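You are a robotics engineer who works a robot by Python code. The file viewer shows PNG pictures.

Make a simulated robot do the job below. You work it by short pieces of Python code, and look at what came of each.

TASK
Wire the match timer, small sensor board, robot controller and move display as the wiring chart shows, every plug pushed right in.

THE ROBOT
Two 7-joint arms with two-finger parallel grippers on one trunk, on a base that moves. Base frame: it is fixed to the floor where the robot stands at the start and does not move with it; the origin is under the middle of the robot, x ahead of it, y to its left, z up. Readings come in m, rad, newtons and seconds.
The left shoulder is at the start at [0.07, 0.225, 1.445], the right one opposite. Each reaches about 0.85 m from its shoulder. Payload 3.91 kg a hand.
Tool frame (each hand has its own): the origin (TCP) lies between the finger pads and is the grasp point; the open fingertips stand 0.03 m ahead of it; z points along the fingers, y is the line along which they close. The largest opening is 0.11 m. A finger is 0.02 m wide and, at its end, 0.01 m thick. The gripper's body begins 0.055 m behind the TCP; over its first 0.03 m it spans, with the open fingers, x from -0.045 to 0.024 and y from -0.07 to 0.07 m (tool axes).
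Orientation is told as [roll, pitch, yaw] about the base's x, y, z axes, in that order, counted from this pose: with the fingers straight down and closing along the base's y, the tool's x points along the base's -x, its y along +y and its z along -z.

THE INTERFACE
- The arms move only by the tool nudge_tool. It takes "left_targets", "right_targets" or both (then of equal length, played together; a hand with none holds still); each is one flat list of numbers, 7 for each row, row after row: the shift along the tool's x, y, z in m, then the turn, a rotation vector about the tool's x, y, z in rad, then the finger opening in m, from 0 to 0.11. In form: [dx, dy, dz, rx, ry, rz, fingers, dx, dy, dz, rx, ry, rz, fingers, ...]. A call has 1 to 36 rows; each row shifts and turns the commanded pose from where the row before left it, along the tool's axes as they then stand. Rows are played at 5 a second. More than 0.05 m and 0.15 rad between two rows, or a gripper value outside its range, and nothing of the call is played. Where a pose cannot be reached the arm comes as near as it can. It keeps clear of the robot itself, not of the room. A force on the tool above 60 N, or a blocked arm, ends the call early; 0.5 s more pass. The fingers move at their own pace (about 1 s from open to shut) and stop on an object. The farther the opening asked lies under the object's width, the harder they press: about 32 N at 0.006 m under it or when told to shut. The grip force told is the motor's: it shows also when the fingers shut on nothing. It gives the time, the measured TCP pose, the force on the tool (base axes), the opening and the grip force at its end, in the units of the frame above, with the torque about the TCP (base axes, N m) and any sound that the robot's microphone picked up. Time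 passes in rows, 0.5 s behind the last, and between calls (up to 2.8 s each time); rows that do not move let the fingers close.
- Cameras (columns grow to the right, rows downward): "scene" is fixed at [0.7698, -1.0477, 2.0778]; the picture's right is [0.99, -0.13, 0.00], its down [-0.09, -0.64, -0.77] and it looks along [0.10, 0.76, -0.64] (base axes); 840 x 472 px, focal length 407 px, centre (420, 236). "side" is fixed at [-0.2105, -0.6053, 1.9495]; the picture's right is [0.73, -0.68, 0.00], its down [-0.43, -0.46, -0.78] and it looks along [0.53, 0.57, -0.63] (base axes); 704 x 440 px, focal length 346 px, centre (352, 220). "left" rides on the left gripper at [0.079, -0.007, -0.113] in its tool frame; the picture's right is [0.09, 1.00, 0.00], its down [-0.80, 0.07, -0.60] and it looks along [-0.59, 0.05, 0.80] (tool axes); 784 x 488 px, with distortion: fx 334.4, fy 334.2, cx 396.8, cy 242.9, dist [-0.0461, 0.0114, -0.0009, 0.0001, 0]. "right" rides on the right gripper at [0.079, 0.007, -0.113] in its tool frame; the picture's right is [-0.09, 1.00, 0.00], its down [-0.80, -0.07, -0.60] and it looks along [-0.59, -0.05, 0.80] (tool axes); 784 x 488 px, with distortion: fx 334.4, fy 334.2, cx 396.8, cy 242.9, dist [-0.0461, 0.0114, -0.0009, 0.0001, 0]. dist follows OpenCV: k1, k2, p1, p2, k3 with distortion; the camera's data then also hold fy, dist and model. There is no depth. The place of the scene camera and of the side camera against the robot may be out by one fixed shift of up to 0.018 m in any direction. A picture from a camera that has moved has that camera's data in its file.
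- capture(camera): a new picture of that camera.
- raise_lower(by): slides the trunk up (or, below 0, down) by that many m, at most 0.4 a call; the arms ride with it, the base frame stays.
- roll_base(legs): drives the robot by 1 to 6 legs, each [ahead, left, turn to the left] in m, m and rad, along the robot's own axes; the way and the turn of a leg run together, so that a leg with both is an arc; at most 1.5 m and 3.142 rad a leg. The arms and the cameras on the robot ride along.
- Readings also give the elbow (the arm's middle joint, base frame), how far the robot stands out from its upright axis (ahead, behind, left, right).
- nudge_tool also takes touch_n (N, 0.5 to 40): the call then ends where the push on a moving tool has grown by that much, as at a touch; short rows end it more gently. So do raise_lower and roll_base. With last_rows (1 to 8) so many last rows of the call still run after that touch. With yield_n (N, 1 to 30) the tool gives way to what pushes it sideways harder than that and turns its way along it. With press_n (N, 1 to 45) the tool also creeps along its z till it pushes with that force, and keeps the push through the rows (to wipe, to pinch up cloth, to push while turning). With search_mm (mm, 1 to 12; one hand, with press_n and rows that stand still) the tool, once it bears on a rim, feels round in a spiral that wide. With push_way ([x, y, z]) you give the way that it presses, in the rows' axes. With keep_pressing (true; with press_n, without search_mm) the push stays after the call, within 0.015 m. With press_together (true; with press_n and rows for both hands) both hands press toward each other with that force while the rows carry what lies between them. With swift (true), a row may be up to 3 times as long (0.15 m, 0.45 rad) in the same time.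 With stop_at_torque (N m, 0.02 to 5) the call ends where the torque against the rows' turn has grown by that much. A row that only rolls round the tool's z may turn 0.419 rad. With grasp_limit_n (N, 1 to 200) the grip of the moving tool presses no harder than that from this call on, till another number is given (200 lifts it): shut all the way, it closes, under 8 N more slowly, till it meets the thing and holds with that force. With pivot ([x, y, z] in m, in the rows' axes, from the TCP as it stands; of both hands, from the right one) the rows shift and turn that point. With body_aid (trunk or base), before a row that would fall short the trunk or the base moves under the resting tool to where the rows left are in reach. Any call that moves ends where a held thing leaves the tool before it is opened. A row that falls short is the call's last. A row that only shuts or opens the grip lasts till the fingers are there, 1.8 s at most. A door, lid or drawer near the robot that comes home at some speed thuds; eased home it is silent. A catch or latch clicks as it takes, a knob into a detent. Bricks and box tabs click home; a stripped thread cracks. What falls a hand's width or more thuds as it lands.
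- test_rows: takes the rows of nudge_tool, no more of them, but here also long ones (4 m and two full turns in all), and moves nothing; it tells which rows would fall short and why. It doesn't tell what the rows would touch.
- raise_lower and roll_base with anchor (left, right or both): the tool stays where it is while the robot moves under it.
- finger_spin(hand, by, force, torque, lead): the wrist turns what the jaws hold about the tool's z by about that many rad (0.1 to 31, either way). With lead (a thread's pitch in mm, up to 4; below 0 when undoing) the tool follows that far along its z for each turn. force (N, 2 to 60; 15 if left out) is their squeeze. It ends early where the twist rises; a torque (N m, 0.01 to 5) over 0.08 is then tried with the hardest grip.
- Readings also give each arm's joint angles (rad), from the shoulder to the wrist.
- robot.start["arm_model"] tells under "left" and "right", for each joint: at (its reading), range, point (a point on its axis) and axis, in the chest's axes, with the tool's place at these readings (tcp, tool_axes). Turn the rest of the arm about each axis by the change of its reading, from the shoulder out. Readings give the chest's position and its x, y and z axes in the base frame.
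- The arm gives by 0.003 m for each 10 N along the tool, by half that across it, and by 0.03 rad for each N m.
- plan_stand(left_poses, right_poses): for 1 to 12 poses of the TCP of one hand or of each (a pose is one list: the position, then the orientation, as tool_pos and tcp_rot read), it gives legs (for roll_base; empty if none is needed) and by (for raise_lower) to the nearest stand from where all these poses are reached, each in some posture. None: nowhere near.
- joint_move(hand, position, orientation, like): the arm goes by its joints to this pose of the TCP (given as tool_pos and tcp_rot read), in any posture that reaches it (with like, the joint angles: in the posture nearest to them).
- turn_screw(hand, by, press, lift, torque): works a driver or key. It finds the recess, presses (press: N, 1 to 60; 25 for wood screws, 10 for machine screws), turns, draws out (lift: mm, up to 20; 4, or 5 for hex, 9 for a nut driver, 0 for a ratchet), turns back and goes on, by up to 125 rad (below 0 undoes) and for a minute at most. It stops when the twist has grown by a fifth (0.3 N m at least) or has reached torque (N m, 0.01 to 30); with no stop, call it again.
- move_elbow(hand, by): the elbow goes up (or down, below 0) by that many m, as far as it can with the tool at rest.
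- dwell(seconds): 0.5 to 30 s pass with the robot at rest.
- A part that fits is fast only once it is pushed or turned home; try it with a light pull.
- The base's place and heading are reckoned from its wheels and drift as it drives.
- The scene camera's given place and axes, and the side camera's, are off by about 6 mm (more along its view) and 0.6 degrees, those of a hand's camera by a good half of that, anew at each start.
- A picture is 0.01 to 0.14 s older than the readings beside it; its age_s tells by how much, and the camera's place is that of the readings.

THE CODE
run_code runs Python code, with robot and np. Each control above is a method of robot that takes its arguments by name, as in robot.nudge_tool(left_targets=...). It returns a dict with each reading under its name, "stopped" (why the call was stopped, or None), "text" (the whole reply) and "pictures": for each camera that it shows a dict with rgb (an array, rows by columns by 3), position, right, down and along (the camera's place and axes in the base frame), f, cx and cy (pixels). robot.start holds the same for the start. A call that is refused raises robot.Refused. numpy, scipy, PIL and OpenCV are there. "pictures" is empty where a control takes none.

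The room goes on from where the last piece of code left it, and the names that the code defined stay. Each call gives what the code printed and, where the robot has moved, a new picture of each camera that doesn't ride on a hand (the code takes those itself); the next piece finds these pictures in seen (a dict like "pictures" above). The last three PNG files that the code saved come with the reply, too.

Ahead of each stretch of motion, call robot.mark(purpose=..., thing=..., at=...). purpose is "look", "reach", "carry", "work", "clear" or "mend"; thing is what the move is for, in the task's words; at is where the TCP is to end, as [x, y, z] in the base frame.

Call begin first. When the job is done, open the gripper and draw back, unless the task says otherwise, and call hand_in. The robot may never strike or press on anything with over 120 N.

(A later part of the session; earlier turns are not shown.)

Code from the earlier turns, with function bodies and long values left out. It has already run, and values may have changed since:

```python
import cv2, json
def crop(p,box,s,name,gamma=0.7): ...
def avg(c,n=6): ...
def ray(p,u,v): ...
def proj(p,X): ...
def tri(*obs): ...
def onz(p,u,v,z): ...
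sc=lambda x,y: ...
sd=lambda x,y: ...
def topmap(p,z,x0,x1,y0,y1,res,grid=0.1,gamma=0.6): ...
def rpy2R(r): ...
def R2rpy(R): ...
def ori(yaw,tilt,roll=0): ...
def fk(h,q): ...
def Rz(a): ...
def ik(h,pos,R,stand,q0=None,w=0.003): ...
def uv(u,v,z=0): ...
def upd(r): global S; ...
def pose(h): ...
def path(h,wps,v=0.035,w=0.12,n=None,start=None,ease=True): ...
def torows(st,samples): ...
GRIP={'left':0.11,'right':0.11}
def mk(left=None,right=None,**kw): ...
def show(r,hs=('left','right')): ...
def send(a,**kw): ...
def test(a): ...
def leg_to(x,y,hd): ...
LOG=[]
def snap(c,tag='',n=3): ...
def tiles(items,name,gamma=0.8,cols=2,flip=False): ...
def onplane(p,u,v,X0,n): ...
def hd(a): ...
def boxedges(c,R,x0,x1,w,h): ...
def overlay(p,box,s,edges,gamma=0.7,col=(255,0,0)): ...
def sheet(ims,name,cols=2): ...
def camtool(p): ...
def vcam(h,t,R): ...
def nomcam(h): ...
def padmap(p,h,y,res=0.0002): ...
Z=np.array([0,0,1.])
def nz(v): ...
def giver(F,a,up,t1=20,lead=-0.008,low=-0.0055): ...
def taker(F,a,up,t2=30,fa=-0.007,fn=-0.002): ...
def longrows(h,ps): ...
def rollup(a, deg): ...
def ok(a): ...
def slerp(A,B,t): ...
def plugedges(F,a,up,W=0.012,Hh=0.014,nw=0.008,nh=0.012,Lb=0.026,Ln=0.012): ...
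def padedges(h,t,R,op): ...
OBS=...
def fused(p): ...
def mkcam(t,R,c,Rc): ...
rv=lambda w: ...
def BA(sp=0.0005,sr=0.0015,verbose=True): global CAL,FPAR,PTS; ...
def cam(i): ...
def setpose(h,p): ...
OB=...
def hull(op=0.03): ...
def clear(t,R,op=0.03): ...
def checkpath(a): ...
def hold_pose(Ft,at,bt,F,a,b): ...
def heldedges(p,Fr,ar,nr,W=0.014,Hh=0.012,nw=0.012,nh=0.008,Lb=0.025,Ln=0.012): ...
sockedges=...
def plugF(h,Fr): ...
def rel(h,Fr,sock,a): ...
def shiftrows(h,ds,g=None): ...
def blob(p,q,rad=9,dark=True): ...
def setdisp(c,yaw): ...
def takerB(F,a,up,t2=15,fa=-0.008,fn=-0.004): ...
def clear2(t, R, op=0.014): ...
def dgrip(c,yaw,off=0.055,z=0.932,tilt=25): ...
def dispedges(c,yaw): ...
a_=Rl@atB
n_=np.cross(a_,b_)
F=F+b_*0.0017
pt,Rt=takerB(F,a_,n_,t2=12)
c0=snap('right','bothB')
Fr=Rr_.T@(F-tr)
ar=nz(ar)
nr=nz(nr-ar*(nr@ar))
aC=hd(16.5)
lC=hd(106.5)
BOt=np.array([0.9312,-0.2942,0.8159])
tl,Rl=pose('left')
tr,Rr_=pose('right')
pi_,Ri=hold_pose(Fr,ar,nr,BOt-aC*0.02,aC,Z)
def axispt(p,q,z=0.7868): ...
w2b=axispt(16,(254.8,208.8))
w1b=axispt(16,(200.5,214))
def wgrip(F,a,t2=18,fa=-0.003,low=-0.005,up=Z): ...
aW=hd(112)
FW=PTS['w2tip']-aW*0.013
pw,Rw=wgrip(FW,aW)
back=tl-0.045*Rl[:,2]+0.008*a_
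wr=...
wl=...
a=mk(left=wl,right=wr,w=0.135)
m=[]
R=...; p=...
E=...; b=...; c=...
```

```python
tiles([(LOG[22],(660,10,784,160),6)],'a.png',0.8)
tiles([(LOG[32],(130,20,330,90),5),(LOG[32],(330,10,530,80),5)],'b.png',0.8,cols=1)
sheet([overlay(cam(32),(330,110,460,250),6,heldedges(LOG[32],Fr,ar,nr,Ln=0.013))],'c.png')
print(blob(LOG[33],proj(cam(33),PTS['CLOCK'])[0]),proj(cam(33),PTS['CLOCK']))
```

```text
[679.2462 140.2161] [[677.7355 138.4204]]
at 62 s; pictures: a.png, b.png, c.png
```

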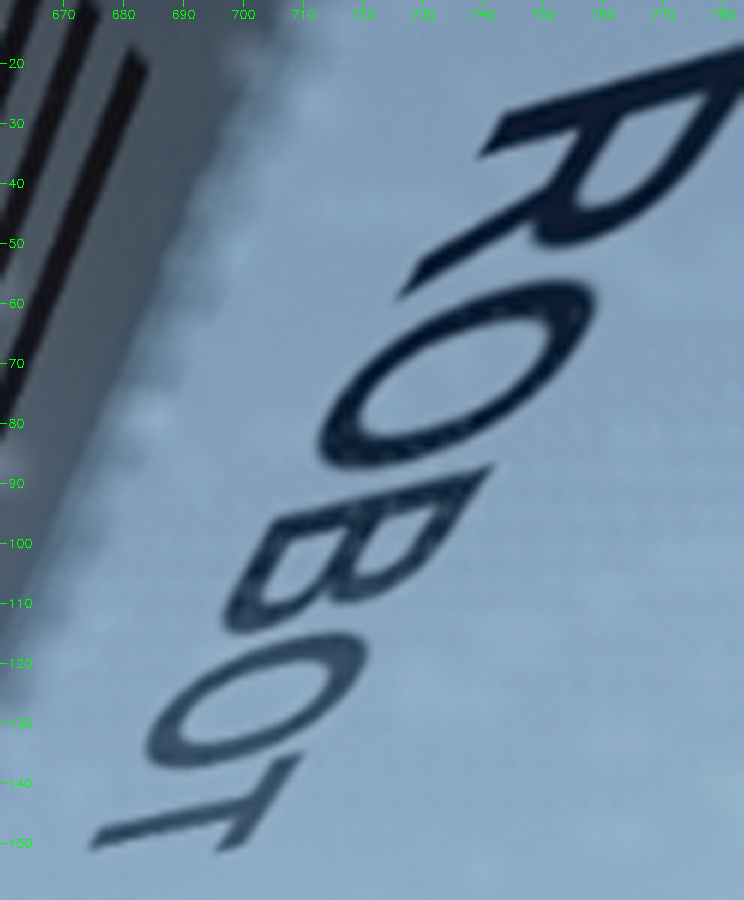

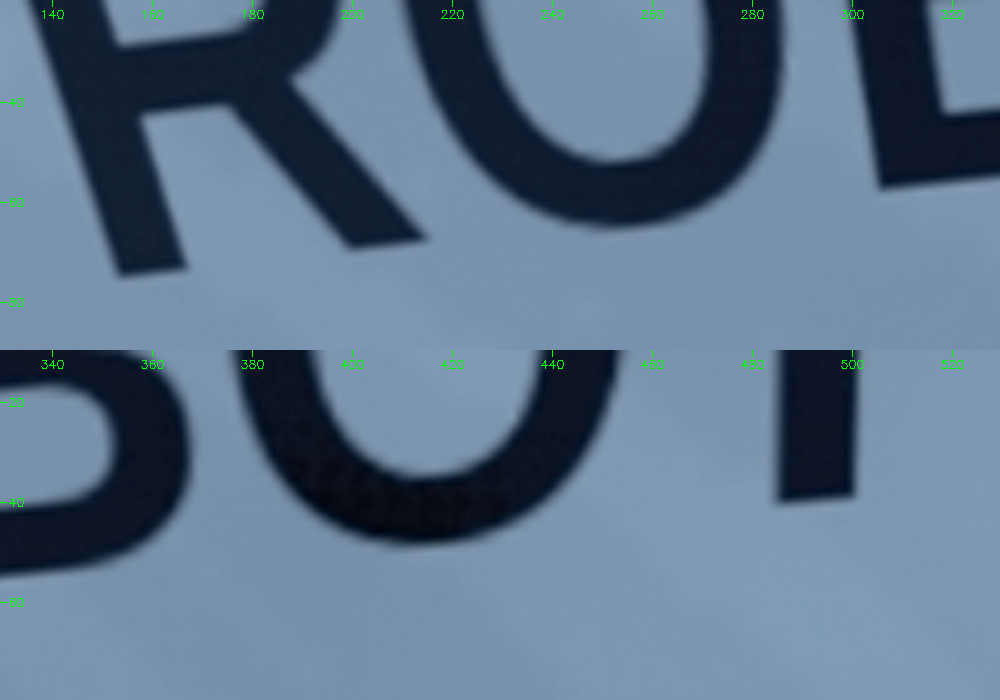

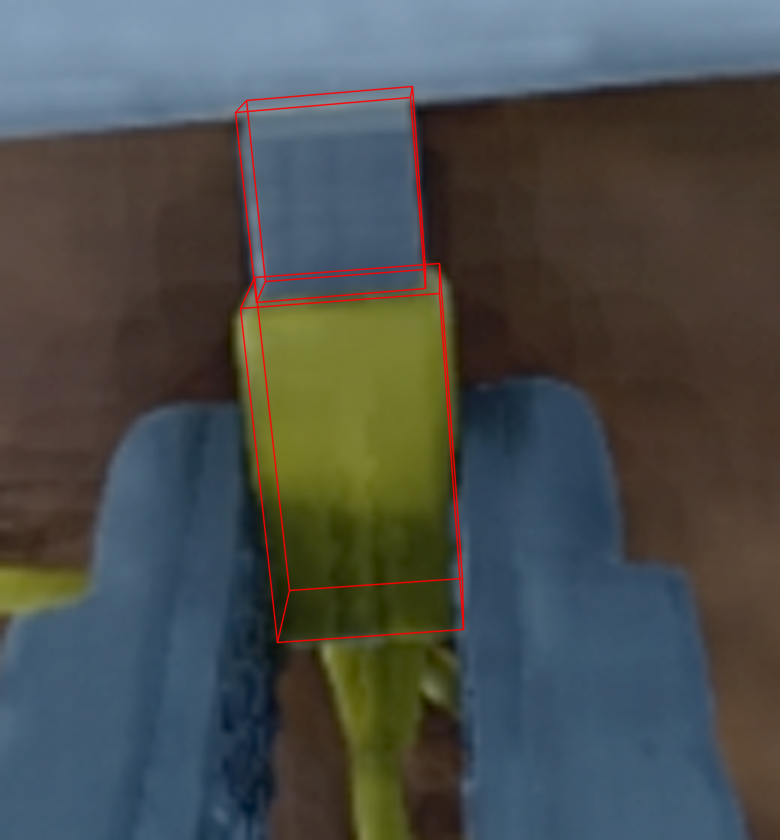

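```python
OBS['tR1']={22:(743.3,28.2),32:(153.1,74.8)};OBS['tR2']={22:(739,36),32:(167.1,73.2)};OBS['tR3']={22:(729.3,52.7),32:(199.5,69.4)};OBS['tR4']={22:(725.3,60),32:(215.5,67.4)}
OBS['tB']={22:(705.2,96),32:(305.3,57.2)};OBS['tT1']={22:(676,147.7),32:(484.9,40.1)};OBS['tT2']={22:(674,151.3),32:(500.5,38.7)}
OBS['CLOCK'][33]=(679.25,140.2)
BA(sp=0.0006,sr=0.002,verbose=False)
for n in('BOARD','SCREEN','DATA','CLOCK','tR1','tR4','tB','tT2'): print(n,PTS[n],round(PTS[n]@aC,4),round(PTS[n]@lC,4))
print(BOt@aC,BOt@lC,LOG[32]['adj'][0],fused(LOG[32])[0])
setpose('right',LOG[32]);print(rel('right',Fr,PTS['BOARD'],aC),rel('right',Fr,BOt,aC),pose('right')[1]@ar,aC)
```

```text
BOARD [ 0.9296 -0.2931  0.8169] 0.8081 -0.5451
SCREEN [ 0.9689 -0.4255  0.8182] 0.8081 -0.6831
DATA [ 0.8989 -0.0512  0.8158] 0.8473 -0.3044
CLOCK [0.8614 0.1047 0.8161] 0.8557 -0.1442
tR1 [ 0.9322 -0.2517  0.8927] 0.8223 -0.5061
tR4 [ 0.9359 -0.264   0.8927] 0.8224 -0.519
tB [ 0.9411 -0.2809  0.8928] 0.8225 -0.5366
tT2 [ 0.9516 -0.3158  0.8927] 0.8228 -0.5731
0.8092956226973673 -0.5465598549865152 [ 0.888  -0.3063  0.8393] [ 0.888  -0.3061  0.8389]
[-19.   -0.7  -1.4] [-20.2   0.7  -0.4] [0.9575 0.2884 0.001 ] [0.9588 0.284  0.    ]
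at 62 s; pictures: none, as the robot has not moved
```

```python
BOt=(BOt+PTS['BOARD'])/2
robot.mark(purpose='work',thing='yellow lead into the robot controller BOARD socket',at=list(map(float,pose('right')[0]+aC*0.019)))
r=send(shiftrows('right',[aC*0.003+Z*0.0008+lC*0.0001]+[aC*0.0015]*11),touch_n=5)
print(rel('right',Fr,BOt,aC),np.array(r['right_wrist_force'])@aC)
c=snap('right','inBOARD1');b=snap('left','inBOARD1')
E=heldedges(c,Fr,ar,nr,Ln=0.013)+sockedges(BOt,aC);q=proj(cam(b),BOt)[0].astype(int)
sheet([overlay(cam(b),(q[0]-50,q[1]-35,q[0]+30,q[1]+35),8,[],0.55),overlay(cam(c),(330,110,460,250),4,E)],'c.png')
```

```text
t 64.6 stopped: stopped in row 9 (right hand): the force on the tool changed by as much as was asked; the commanded pose now lies on the row's line, as far along as the tool got
right [ 0.8994 -0.3021  0.8401] [   0.34   11.92 -163.12] F [1.8, 1.1, 0.1] T [0.03, -0.03, 0.02] op 0.0138 31.4 q [0.253, -0.016, 0.52, 1.395, 0.19, -1.426, 2.365] el [0.5156, -0.2028, 1.0388]
  > right joints allow a turn about the tool's z of: [2.967, -6.283]
  > stopped in row 9 (right hand): the force on the tool changed by as much as was asked; the commanded pose now lies on the row's line, as far along as the tool got
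[-7.4  0.7 -0.1] 2.0382924019370625
pic 34 right inBOARD1
pic 35 left inBOARD1
at 65 s; pictures: scene, side, c.png
```

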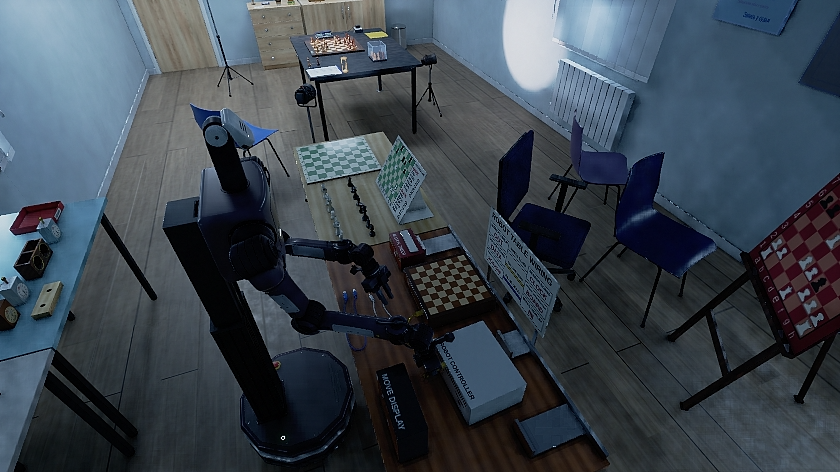

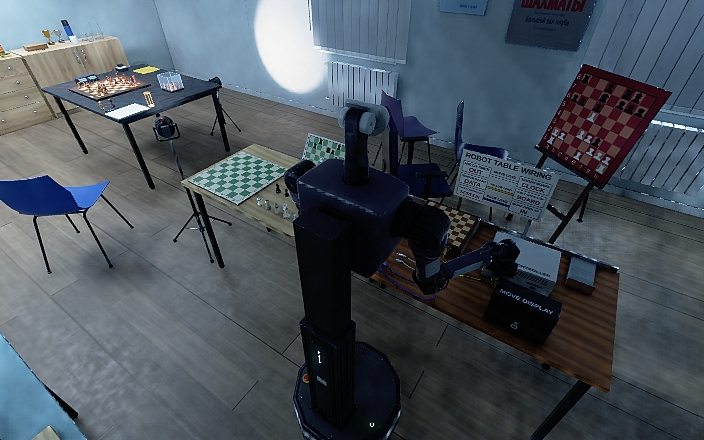

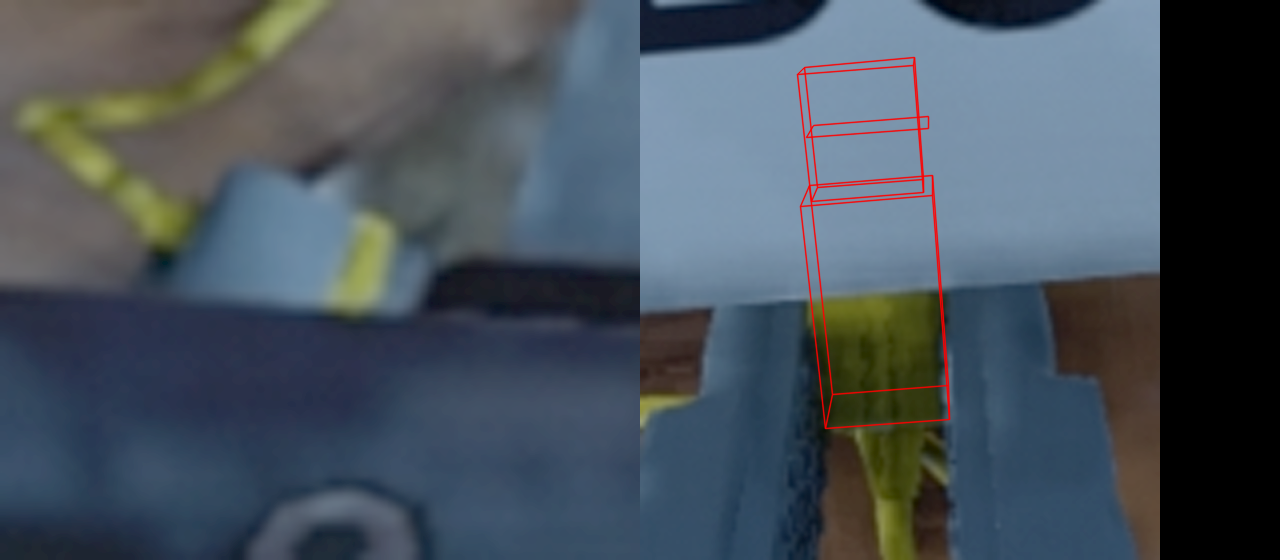

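```python
r=send(shiftrows('right',[aC*0.0016]*6+[aC*0]*2),touch_n=22)
print(rel('right',Fr,BOt,aC),np.array(r['right_wrist_force'])@aC)
c=snap('right','inBOARD2')
def corner(p,q,w=4):
    g=cv2.cvtColor(p['rgb'],cv2.COLOR_RGB2GRAY).astype(np.float32)
    return cv2.cornerSubPix(g,np.array([[q]],np.float32),(w,w),(-1,-1),(3,40,0.01))[0,0]
for i in(32,34,36):
    for n in('tR1','tB'):
        q=proj(cam(i),PTS[n])[0]
        if 6<q[1]<480: print(i,n,(onz(cam(i),*corner(LOG[i],q),PTS[n][2])-PTS[n])*1e3)
if 'snap' in r['text']:
    f=-np.array(r['right_wrist_force'])@aC
    d=(f+3)/2300
    r=send(shiftrows('right',[-aC*d/2,-aC*d/2,aC*0,aC*0,aC*0]))
    print(rel('right',Fr,BOt,aC),np.array(r['right_wrist_force'])@aC)
b=snap('left','inBOARD2')
q=proj(cam(b),BOt)[0].astype(int)
sheet([overlay(cam(b),(q[0]-50,q[1]-35,q[0]+30,q[1]+35),8,[],0.55)],'c.png')
```

```text
t 66.4 stopped: None
right [ 0.9024 -0.3023  0.8397] [  -0.11   11.12 -163.12] F [-13.3, -0.6, 1.9] T [0.03, 0.26, 0.12] op 0.0138 32.2 q [0.276, 0.002, 0.506, 1.358, 0.201, -1.433, 2.37] el [0.5236, -0.2067, 1.0404]
  > right joints allow a turn about the tool's z of: [2.967, -6.283]
[-5.  -0.1 -0.8] -12.922711680569323
pic 36 right inBOARD2
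32 tR1 [-0.0186 -0.0558  0.    ]
32 tB [-0.0418 -0.0432  0.    ]
34 tR1 [0.6072 0.2799 0.    ]
34 tB [0.6113 0.1929 0.    ]
36 tR1 [ 0.4751 -0.5039  0.    ]
36 tB [ 0.4464 -0.4391  0.    ]
pic 37 left inBOARD2
at 66 s; pictures: scene, side, c.png
```

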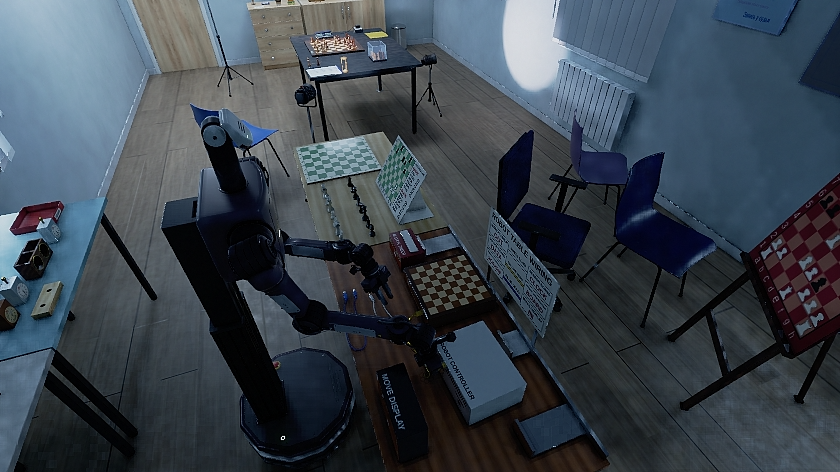

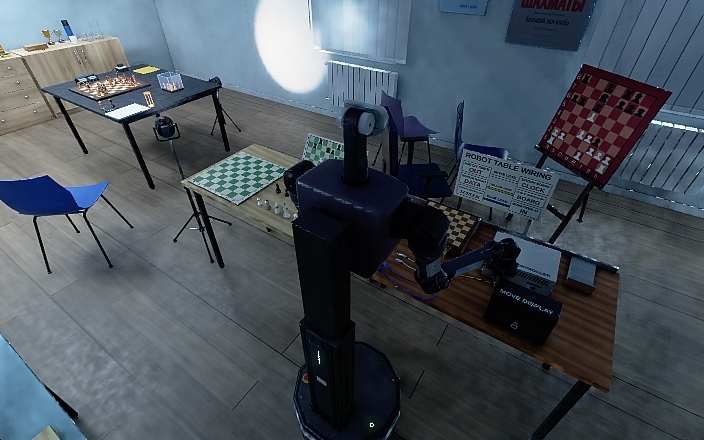

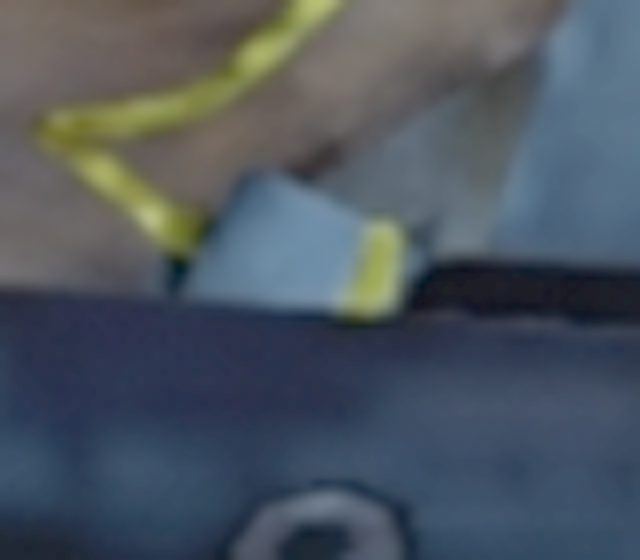

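```python
r=send(shiftrows('right',[aC*0.001]*4+[aC*0]*2),touch_n=14)
print(rel('right',Fr,BOt,aC),np.array(r['right_wrist_force'])@aC)
c=snap('right','inBOARD3')
for n in('tR1','tB'):
    q=proj(cam(c),PTS[n])[0]
    if 6<q[1]<480: print(n,(onz(cam(c),*corner(c,q),PTS[n][2])-PTS[n])*1e3)
b=snap('left','inBOARD3')
q=proj(cam(b),BOt)[0].astype(int)
sheet([overlay(cam(b),(q[0]-50,q[1]-35,q[0]+30,q[1]+35),8,[],0.55)],'c.png')
```

```text
t 67.8 stopped: None
right [ 0.9074 -0.3011  0.8402] [  -0.11   11.12 -163.12] F [-13.6, 1.3, 3.0] T [0.04, 0.23, 0.14] op 0.0138 32.3 q [0.29, 0.005, 0.504, 1.339, 0.202, -1.428, 2.37] el [0.5283, -0.2017, 1.0393]
  > right joints allow a turn about the tool's z of: [2.967, -6.283]
  > heard: snap
[ 0.2 -0.4 -0.3] -12.670728446092326
pic 38 right inBOARD3
tR1 [-0.  0.  0.]
tB [ 0. -0.  0.]
pic 39 left inBOARD3
at 68 s; pictures: scene, side, c.png
```

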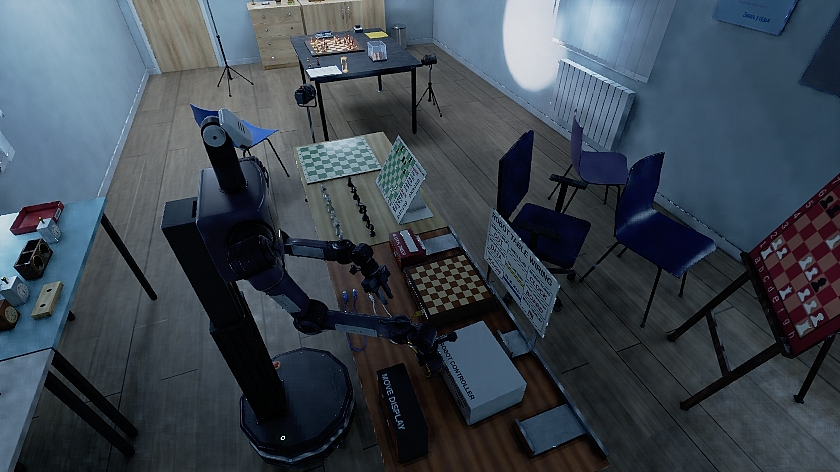

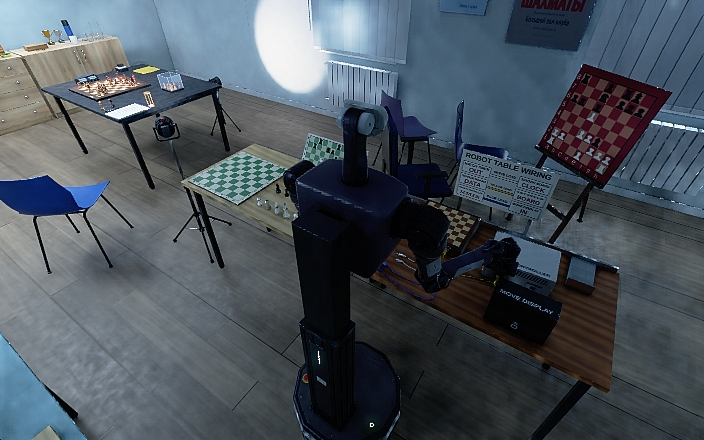

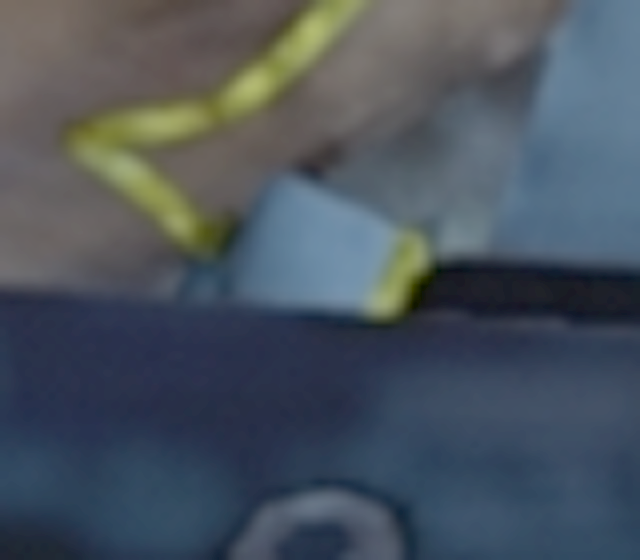

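```python
d=0.0072
r=send(shiftrows('right',[-aC*d/3]*3+[aC*0]*3))
print(rel('right',Fr,BOt,aC),np.array(r['right_wrist_force'])@aC)
c=snap('right','pullBOARD')
ims=[]
for i in(38,40):
    E=[(PTS['tR1'],PTS['tR2']),(PTS['tR3'],PTS['tR4']),(PTS['tB'],PTS['tB']+aC*0.005),(PTS['tT1'],PTS['tT2'])]
    ims.append(overlay(cam(i),(130,60,530,200),3,E))
sheet(ims,'c.png',1)
```

```text
t 69.1 stopped: None
right [ 0.9071 -0.301   0.8399] [   0.29   11.8  -163.12] F [2.3, 2.3, -0.1] T [0.02, 0.01, 0.05] op 0.0138 32.3 q [0.272, -0.009, 0.511, 1.37, 0.201, -1.422, 2.363] el [0.5224, -0.2027, 1.0388]
  > right joints allow a turn about the tool's z of: [2.967, -6.283]
[ 0.2 -0.4 -0.3] 2.8585206830158656
pic 40 right pullBOARD
at 69 s; pictures: scene, side, c.png
```

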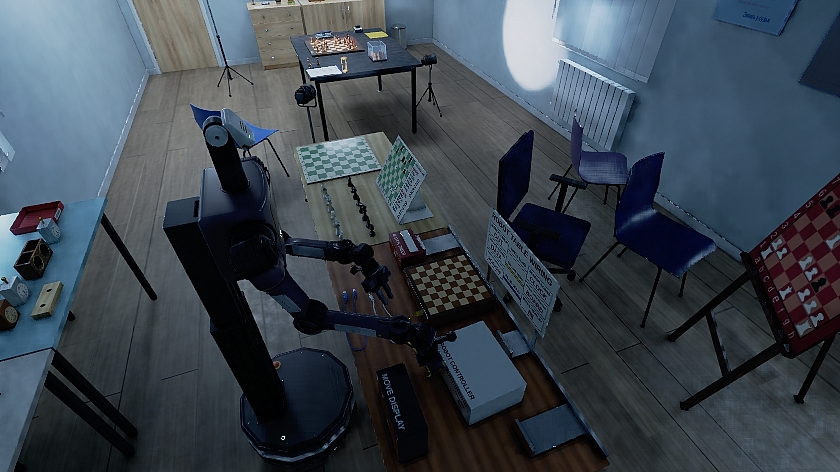

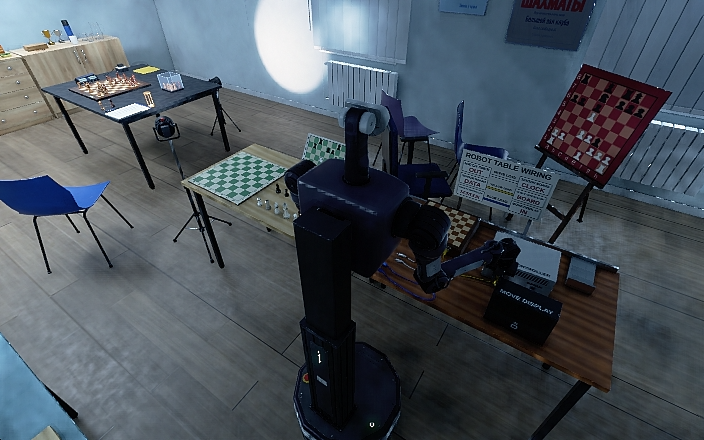

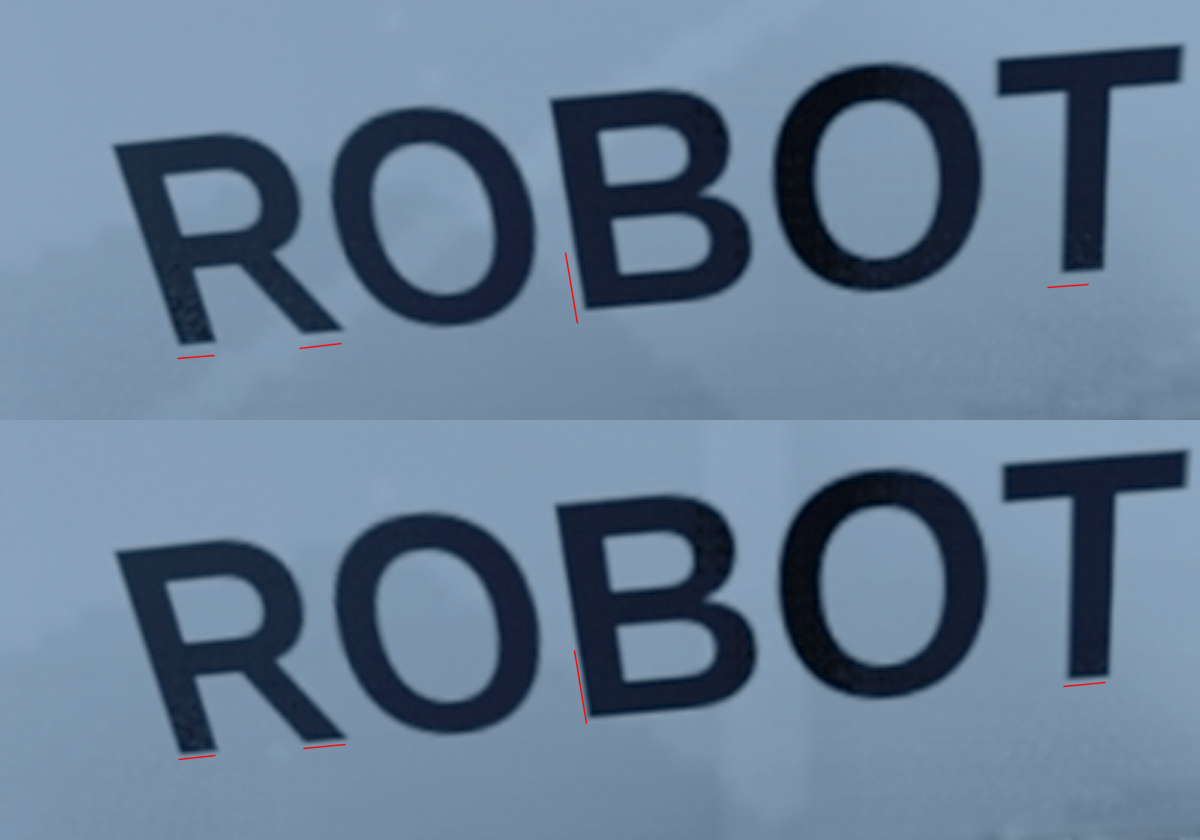

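```python
setpose('right',LOG[40]);setpose('left',LOG[39]);tl,Rl=pose('left');tr,Rr_=pose('right')
aW=hd(110);FW=PTS['w2tip']-aW*0.0125;FW[2]=0.7868
pw,Rw=wgrip(FW,aW)
GRIP['right']=0.03
wl=[(np.array([0.75,0.04,0.885]),ori(40,22),0.026),(pw+Z*0.04,Rw,0.026)]
wr=[(tr+Z*0.03-aC*0.006,Rr_,0.03),(tr+Z*0.075-aC*0.02+lC*0.03,Rr_,0.03),(np.array([0.84,-0.235,0.95]),rv(Z*np.radians(8))@Rr_,0.034)]
a=mk(left=wl,right=wr,w=0.135)
a['right_targets']=[0,0,0,0,0,0,0.03]+a['right_targets'];a['left_targets']=[0,0,0,0,0,0,0.026]+a['left_targets']
checkpath(a)
robot.mark(purpose='reach',thing='white lead',at=list(map(float,pw)))
if ok(a).startswith('every'):
    r=send(a)
    b=snap('left','preW2');c=snap('right','afterBOARD')
    def cyledges(F,a,r=0.0063,Lb=0.027,rp=0.00175,Lp=0.0125,up=Z,n=16):
        l=nz(np.cross(up,a));u=np.cross(a,l);E=[]
        for x,rr in((0,r),(-Lb,r),(Lp,rp),(0,rp)):
            Pn=[F+a*x+rr*(np.cos(t)*l+np.sin(t)*u) for t in np.linspace(0,2*np.pi,n+1)];E+=list(zip(Pn[:-1],Pn[1:]))
        for s in(-1,1): E+=[(F+s*r*l,F+s*r*l-a*Lb),(F+s*rp*l,F+s*rp*l+a*Lp)]
        return E
    crop(b,(0,0,784,488),1.3,'a.png',0.7);crop(c,(0,0,784,488),1.3,'b.png',0.7)
    sheet([overlay(cam(b),(335,110,465,230),7,cyledges(FW,aW))],'c.png')
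```

```text
left {'table': (0.041, 23), 'timer': (0.101, 23), 'board': (0.069, 23), 'ctrl': (0.217, 23), 'disp': (0.273, 19)}
right {'table': (0.028, 1), 'timer': (0.396, 23), 'board': (0.126, 1), 'ctrl': (0.009, 1), 'disp': (0.037, 2)}
23 rows: every row is in reach
t 74.8 stopped: None
left [0.7472 0.0777 0.8525] [  0.23 -18.22 109.61] F [-0.1, -0.2, 0.4] T [-0.02, 0.01, 0.0] op 0.0269 0.0 q [0.545, -0.152, -1.143, 1.011, 1.194, -1.901, 1.504] el [0.4978, 0.1943, 1.0747]
right [ 0.8385 -0.2365  0.9516] [   0.06   11.63 -155.67] F [-1.0, 0.1, 0.1] T [-0.02, -0.01, -0.01] op 0.0337 0.2 q [0.061, -0.021, 0.283, 1.904, 0.272, -1.778, 2.395] el [0.461, -0.2076, 1.0249]
  > left joints allow a turn about the tool's z of: [1.745, -0.349]
  > right joints allow a turn about the tool's z of: [1.222, -1.745]
pic 41 left preW2
pic 42 right afterBOARD
at 75 s; pictures: scene, side, a.png, b.png, c.png
```

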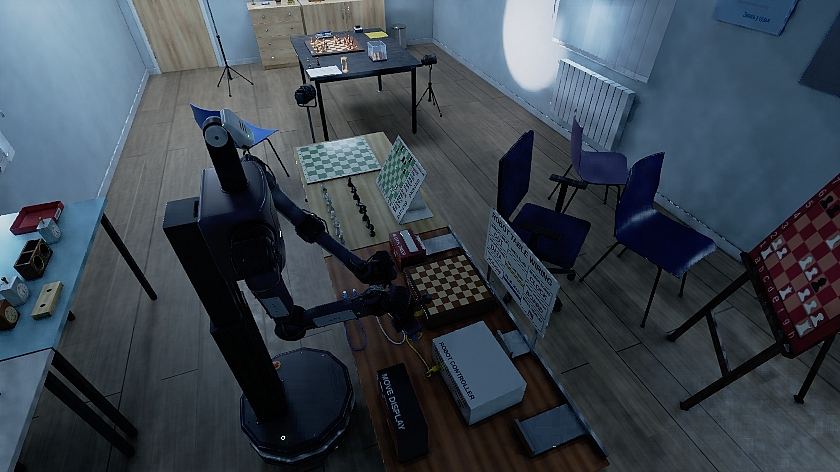

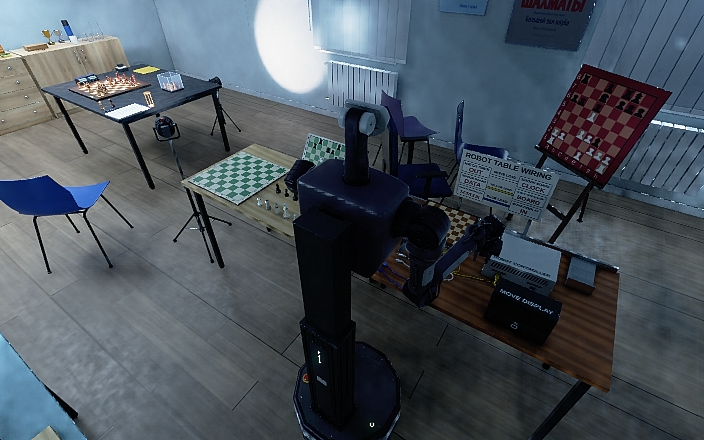

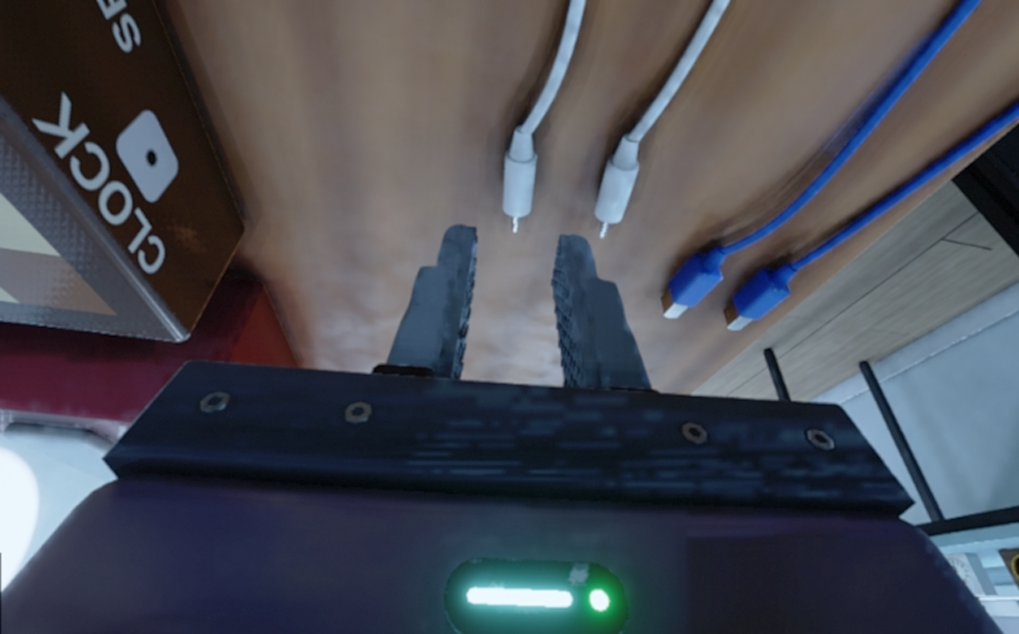

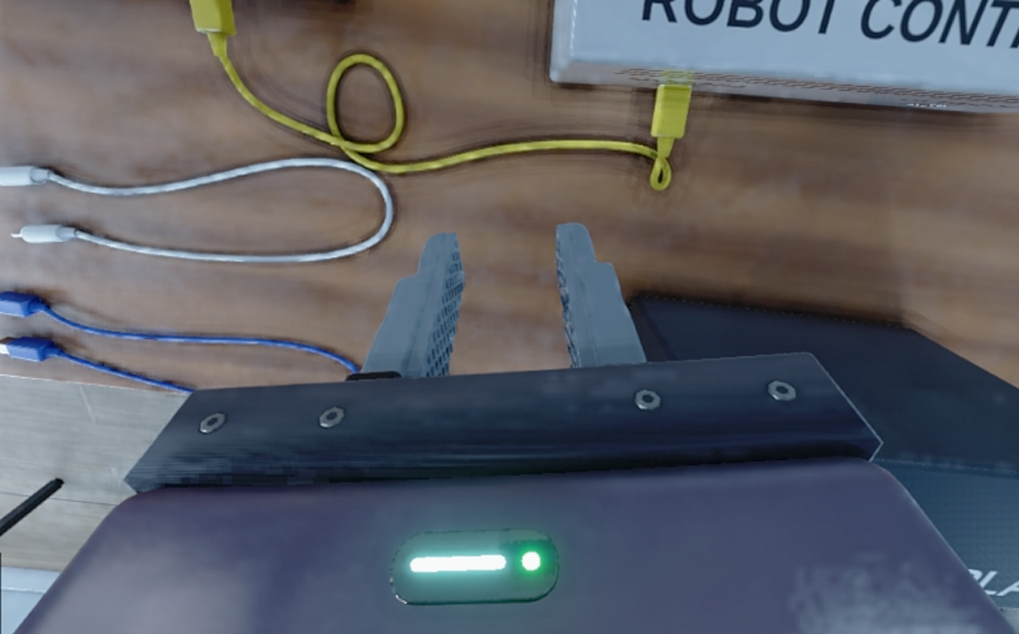

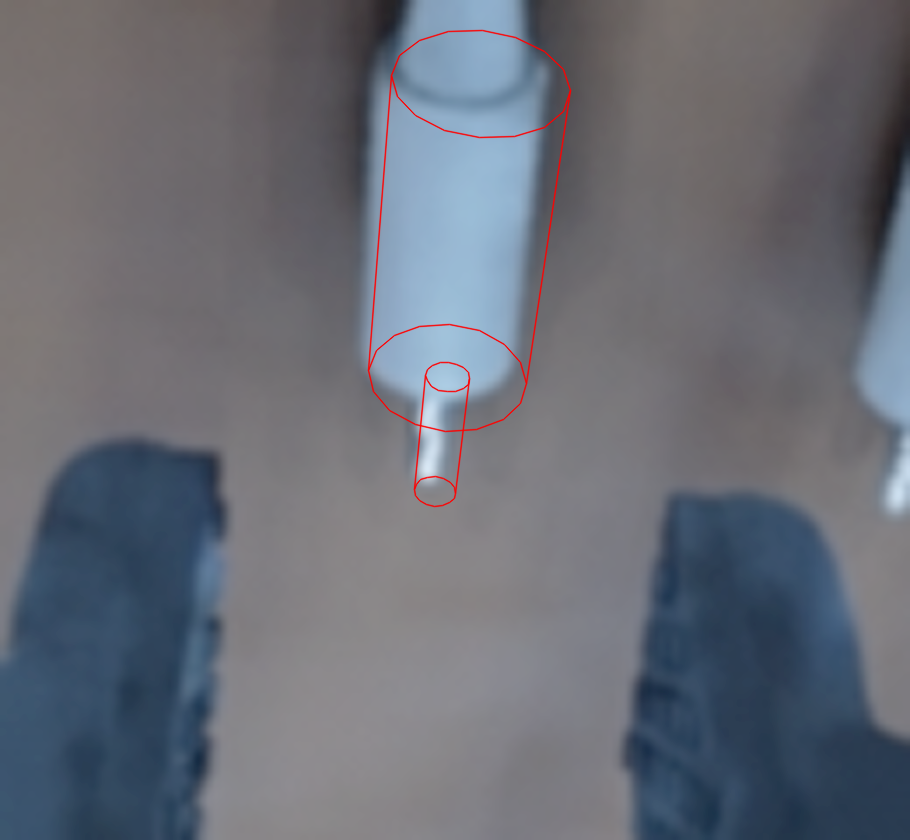

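```python
q=blob(LOG[41],proj(cam(41),PTS['CLOCK'])[0]);print(q,proj(cam(41),[PTS['CLOCK'],PTS['w2tip'],PTS['w1tip']]))
OBS['CLOCK'][41]=tuple(q);OBS['w2tip'][41]=(395.6,179.0);OBS['w1tip'][41]=(462.6,182.8)
BA(sp=0.0006,sr=0.002,verbose=False)
print({h:CAL[h][0] for h in CAL},PTS['w2tip'],PTS['w1tip'],PTS['CLOCK'],PTS['OUT'],PTS['DATA'])
ZW=0.7865
tip=onz(cam(41),395.6,179.0,ZW);rear=onz(cam(41),401.0,118.5,ZW);aW=nz(tip-rear);print(tip,rear,np.linalg.norm(tip-rear),np.degrees(np.arctan2(aW[1],aW[0])))
FW=tip-aW*0.014
def cyl(F,a,up=Z): return cyledges(F,a,r=0.006,Lb=0.026,Lp=0.014,up=up)
sheet([overlay(cam(41),(355,105,445,195),7,cyl(FW,aW)),overlay(cam(5),(630,170,730,230),7,cyl(FW,aW)),overlay(cam(16),(230,185,290,255),9,cyl(FW,aW))],'c.png')
setpose('left',LOG[41])
pw,Rw=wgrip(FW,aW,low=-0.0048)
CL=PTS['CLOCK'];aD=hd(13.6)
pc,Rc=wgrip(CL-aD*0.024,aD,low=-0.0048)
print(robot.test_rows(left_targets=longrows('left',[(pw,Rw),(pw+Z*0.03,Rw),(pc-aD*0.02+Z*0.01,Rc),(pc,Rc),(pc+aD*0.024,Rc)]))['text'])
```

```text
[116.1386 121.0618] [[116.4928 121.8898]
 [396.6015 178.8915]
 [462.7972 182.8466]]
{'left': array([ 0.0736, -0.0063, -0.1063]), 'right': array([ 0.0753,  0.0092, -0.1109])} [0.7335 0.1101 0.7861] [0.6968 0.0956 0.786 ] [0.8615 0.1047 0.816 ] [0.8195 0.2915 0.8165] [ 0.8989 -0.0512  0.8157]
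[0.7337 0.11   0.7865] [0.7482 0.0721 0.7865] 0.040586756619158185 110.87812141216021
every row is in reach
at 75 s; pictures: scene, side, c.png
```

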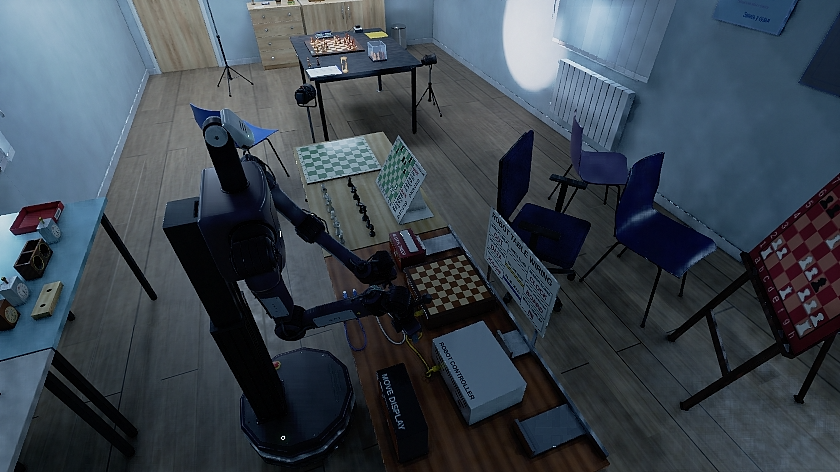

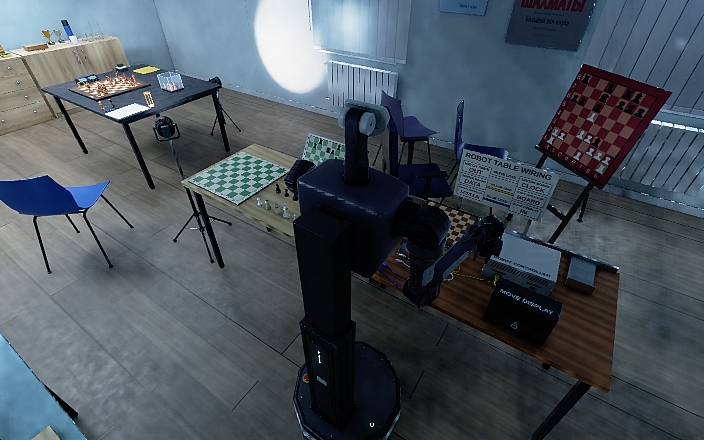

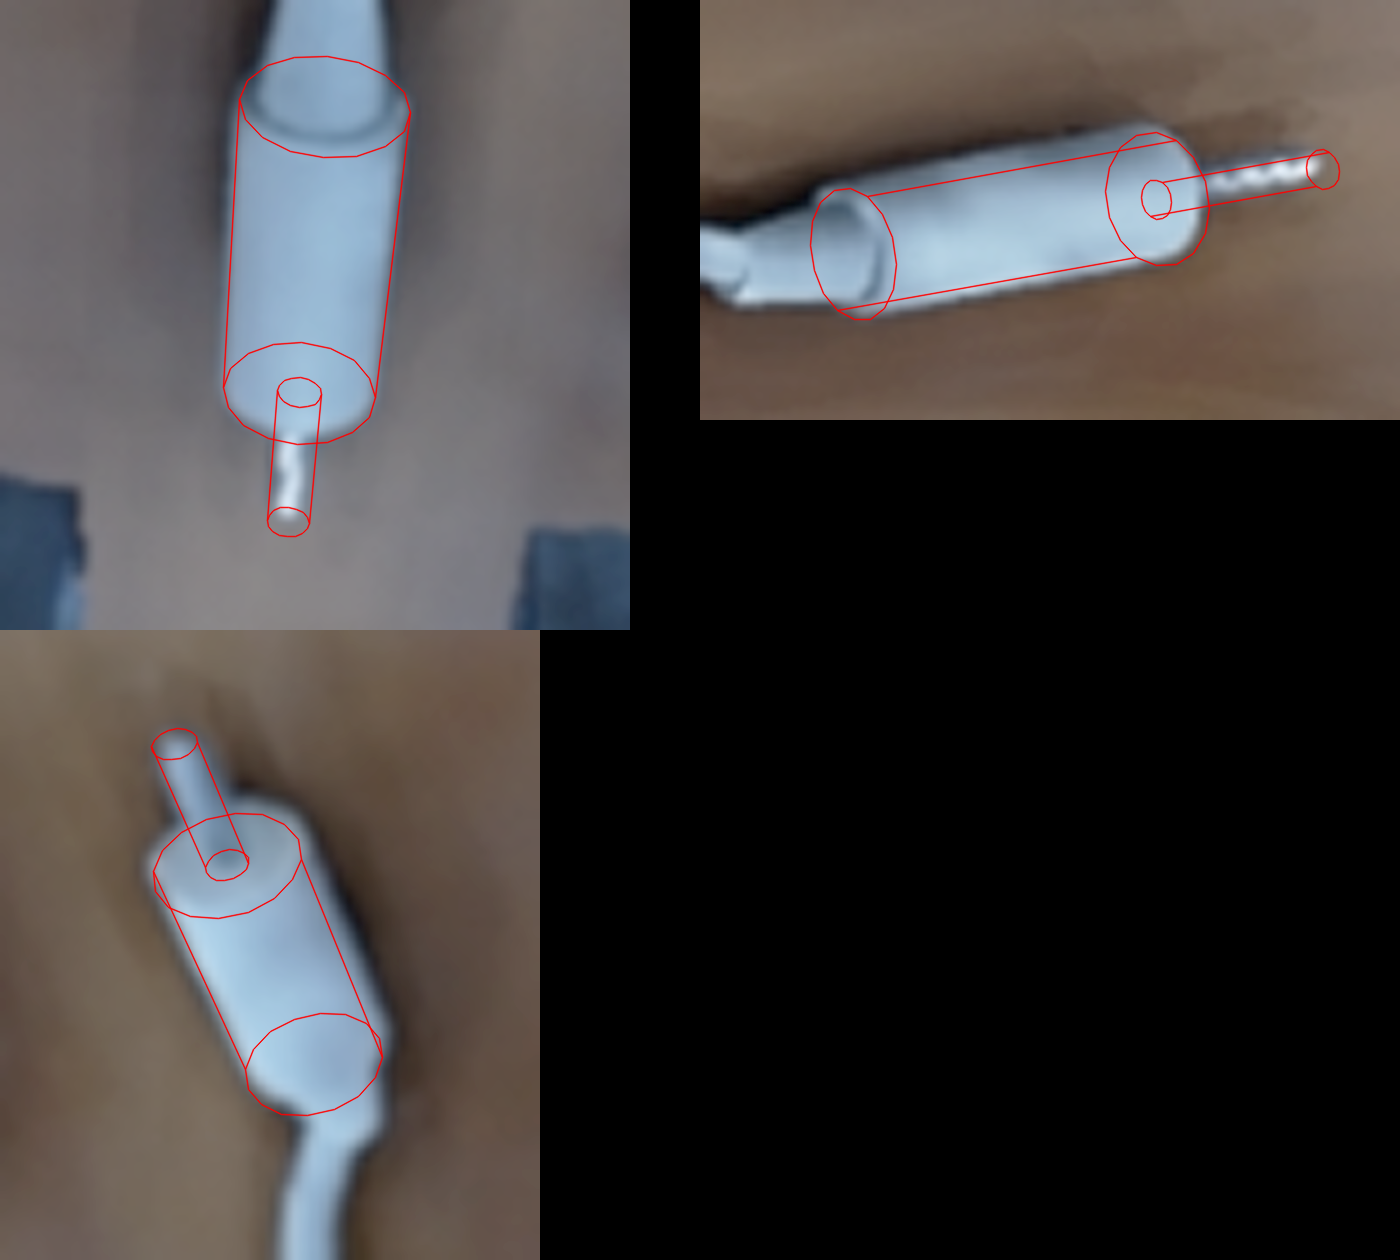

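```python
FW[2]=0.7862
pw,Rw=wgrip(FW,aW,low=-0.0048)
r=send(mk(left=[(pw+Z*0.012,Rw,0.026),(pw,Rw,0.026)],v=0.012),touch_n=4);print(pw)
if r['stopped'] is None:
    r=send({'left_targets':[0,0,0,0,0,0,0.0]})
b=snap('left','gripW2');setpose('left',b);tl,Rl=pose('left')
Fw=Rl.T@(FW-tl);aw=Rl.T@aW;nw_=Rl.T@Z;print(Fw,aw,nw_)
Fw[1]=0;aw[1]=0;aw=nz(aw);nw_=np.cross(aw,[0,1,0]);nw_*=np.sign(-nw_[2])
def heldcyl(p,Fw,aw,nw_):
    t,R=p.get('adj',fused(p));return cyl(t+R@Fw,R@aw,R@nw_)
sheet([overlay(cam(b),(345,145,445,255),8,heldcyl(b,Fw,aw,nw_))],'c.png')
```

```text
t 77.8 stopped: None
left [0.7456 0.0782 0.8125] [  0.17 -17.88 111.1 ] F [-0.1, 0.8, 0.5] T [-0.01, 0.06, 0.04] op 0.0269 0.1 q [0.389, -0.12, -0.867, 1.098, 0.335, -1.71, 2.203] el [0.4605, 0.198, 1.0542]
  > left joints allow a turn about the tool's z of: [1.745, 0.0]
[0.7465 0.0766 0.813 ]
t 78.5 stopped: None
left [0.7462 0.0781 0.8121] [ -0.29 -17.76 111.27] F [-0.4, 0.1, -0.4] T [0.0, -0.02, 0.0] op 0.0107 32.2 q [0.387, -0.117, -0.871, 1.101, 0.339, -1.703, 2.204] el [0.4583, 0.201, 1.0559]
  > left joints allow a turn about the tool's z of: [1.745, 0.0]
pic 43 left gripW2
[-0.0114  0.0001  0.0308] [-0.9524 -0.006   0.3049] [-0.3048 -0.0044 -0.9524]
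at 79 s; pictures: scene, side, c.png
```

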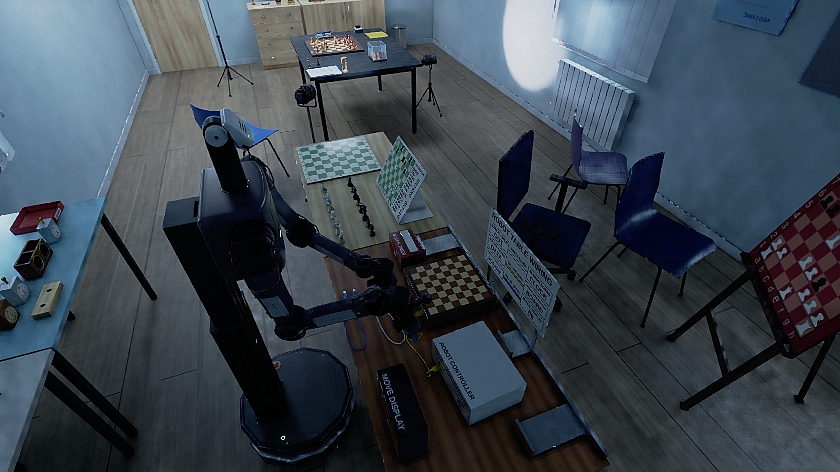

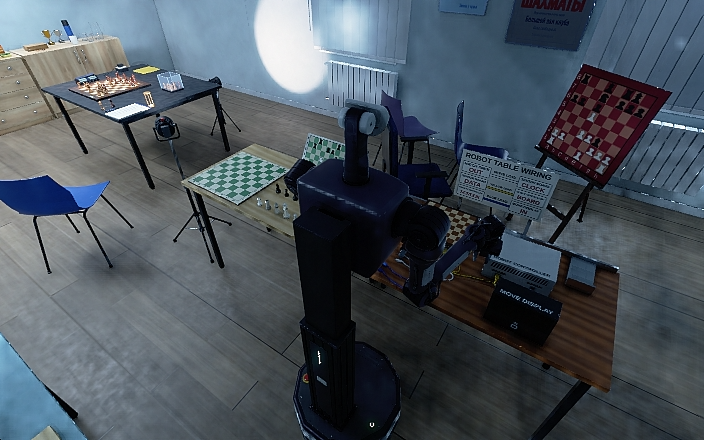

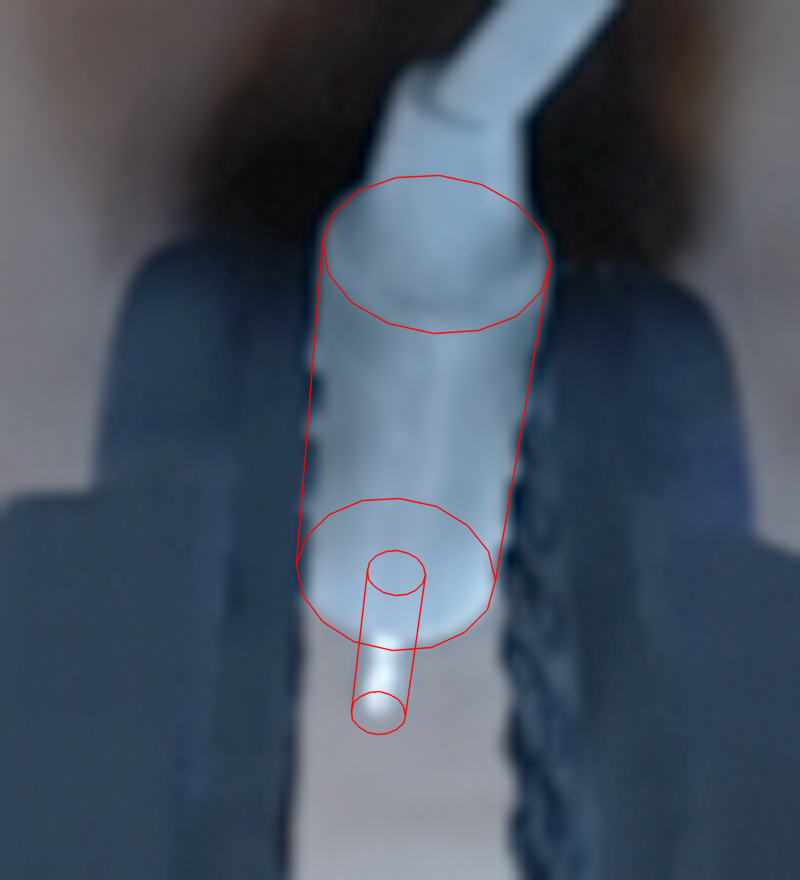

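```python
CL=PTS['CLOCK']
pc,Rc=hold_pose(Fw,aw,nw_,CL-aD*0.020,aD,Z)
wl=[(tl+Z*0.022+[0.004,0,0],slerp(Rl,Rc,0.1),0),(pc-aD*0.022+Z*0.004,slerp(Rl,Rc,0.88),0),(pc,Rc,0)]
a=mk(left=wl,w=0.135);checkpath(a)
robot.mark(purpose='carry',thing='white lead to the sensor board CLOCK socket',at=list(map(float,pc)))
if ok(a).startswith('every'):
    r=send(a)
    b=snap('left','preCLOCK')
    def ring(c,a,r=0.0021,n=16):
        l=np.cross(Z,a);Pn=[c+r*(np.cos(t)*l+np.sin(t)*Z) for t in np.linspace(0,2*np.pi,n+1)];return list(zip(Pn[:-1],Pn[1:]))
    crop(b,(0,0,784,488),1.3,'a.png',0.7)
    sheet([overlay(cam(b),(360,195,425,275),11,heldcyl(b,Fw,aw,nw_)+ring(CL,aD)),overlay(cam(b),(360,195,425,275),11,[])],'c.png')
```

```text
left {'table': (0.008, 1), 'timer': (0.055, 15), 'board': (0.021, 15), 'ctrl': (0.214, 1), 'disp': (0.283, 3)}
15 rows: every row is in reach
t 82.0 stopped: None
left [0.8228 0.094  0.8429] [ -0.11 -17.7   13.52] F [-0.3, 0.3, -0.2] T [-0.01, 0.01, -0.02] op 0.0107 32.1 q [0.429, 0.07, -0.742, 1.29, -0.501, -1.297, 1.23] el [0.4602, 0.2608, 1.0553]
  > left joints allow a turn about the tool's z of: [6.109, -1.92]
pic 44 left preCLOCK
at 82 s; pictures: scene, side, a.png, c.png
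```

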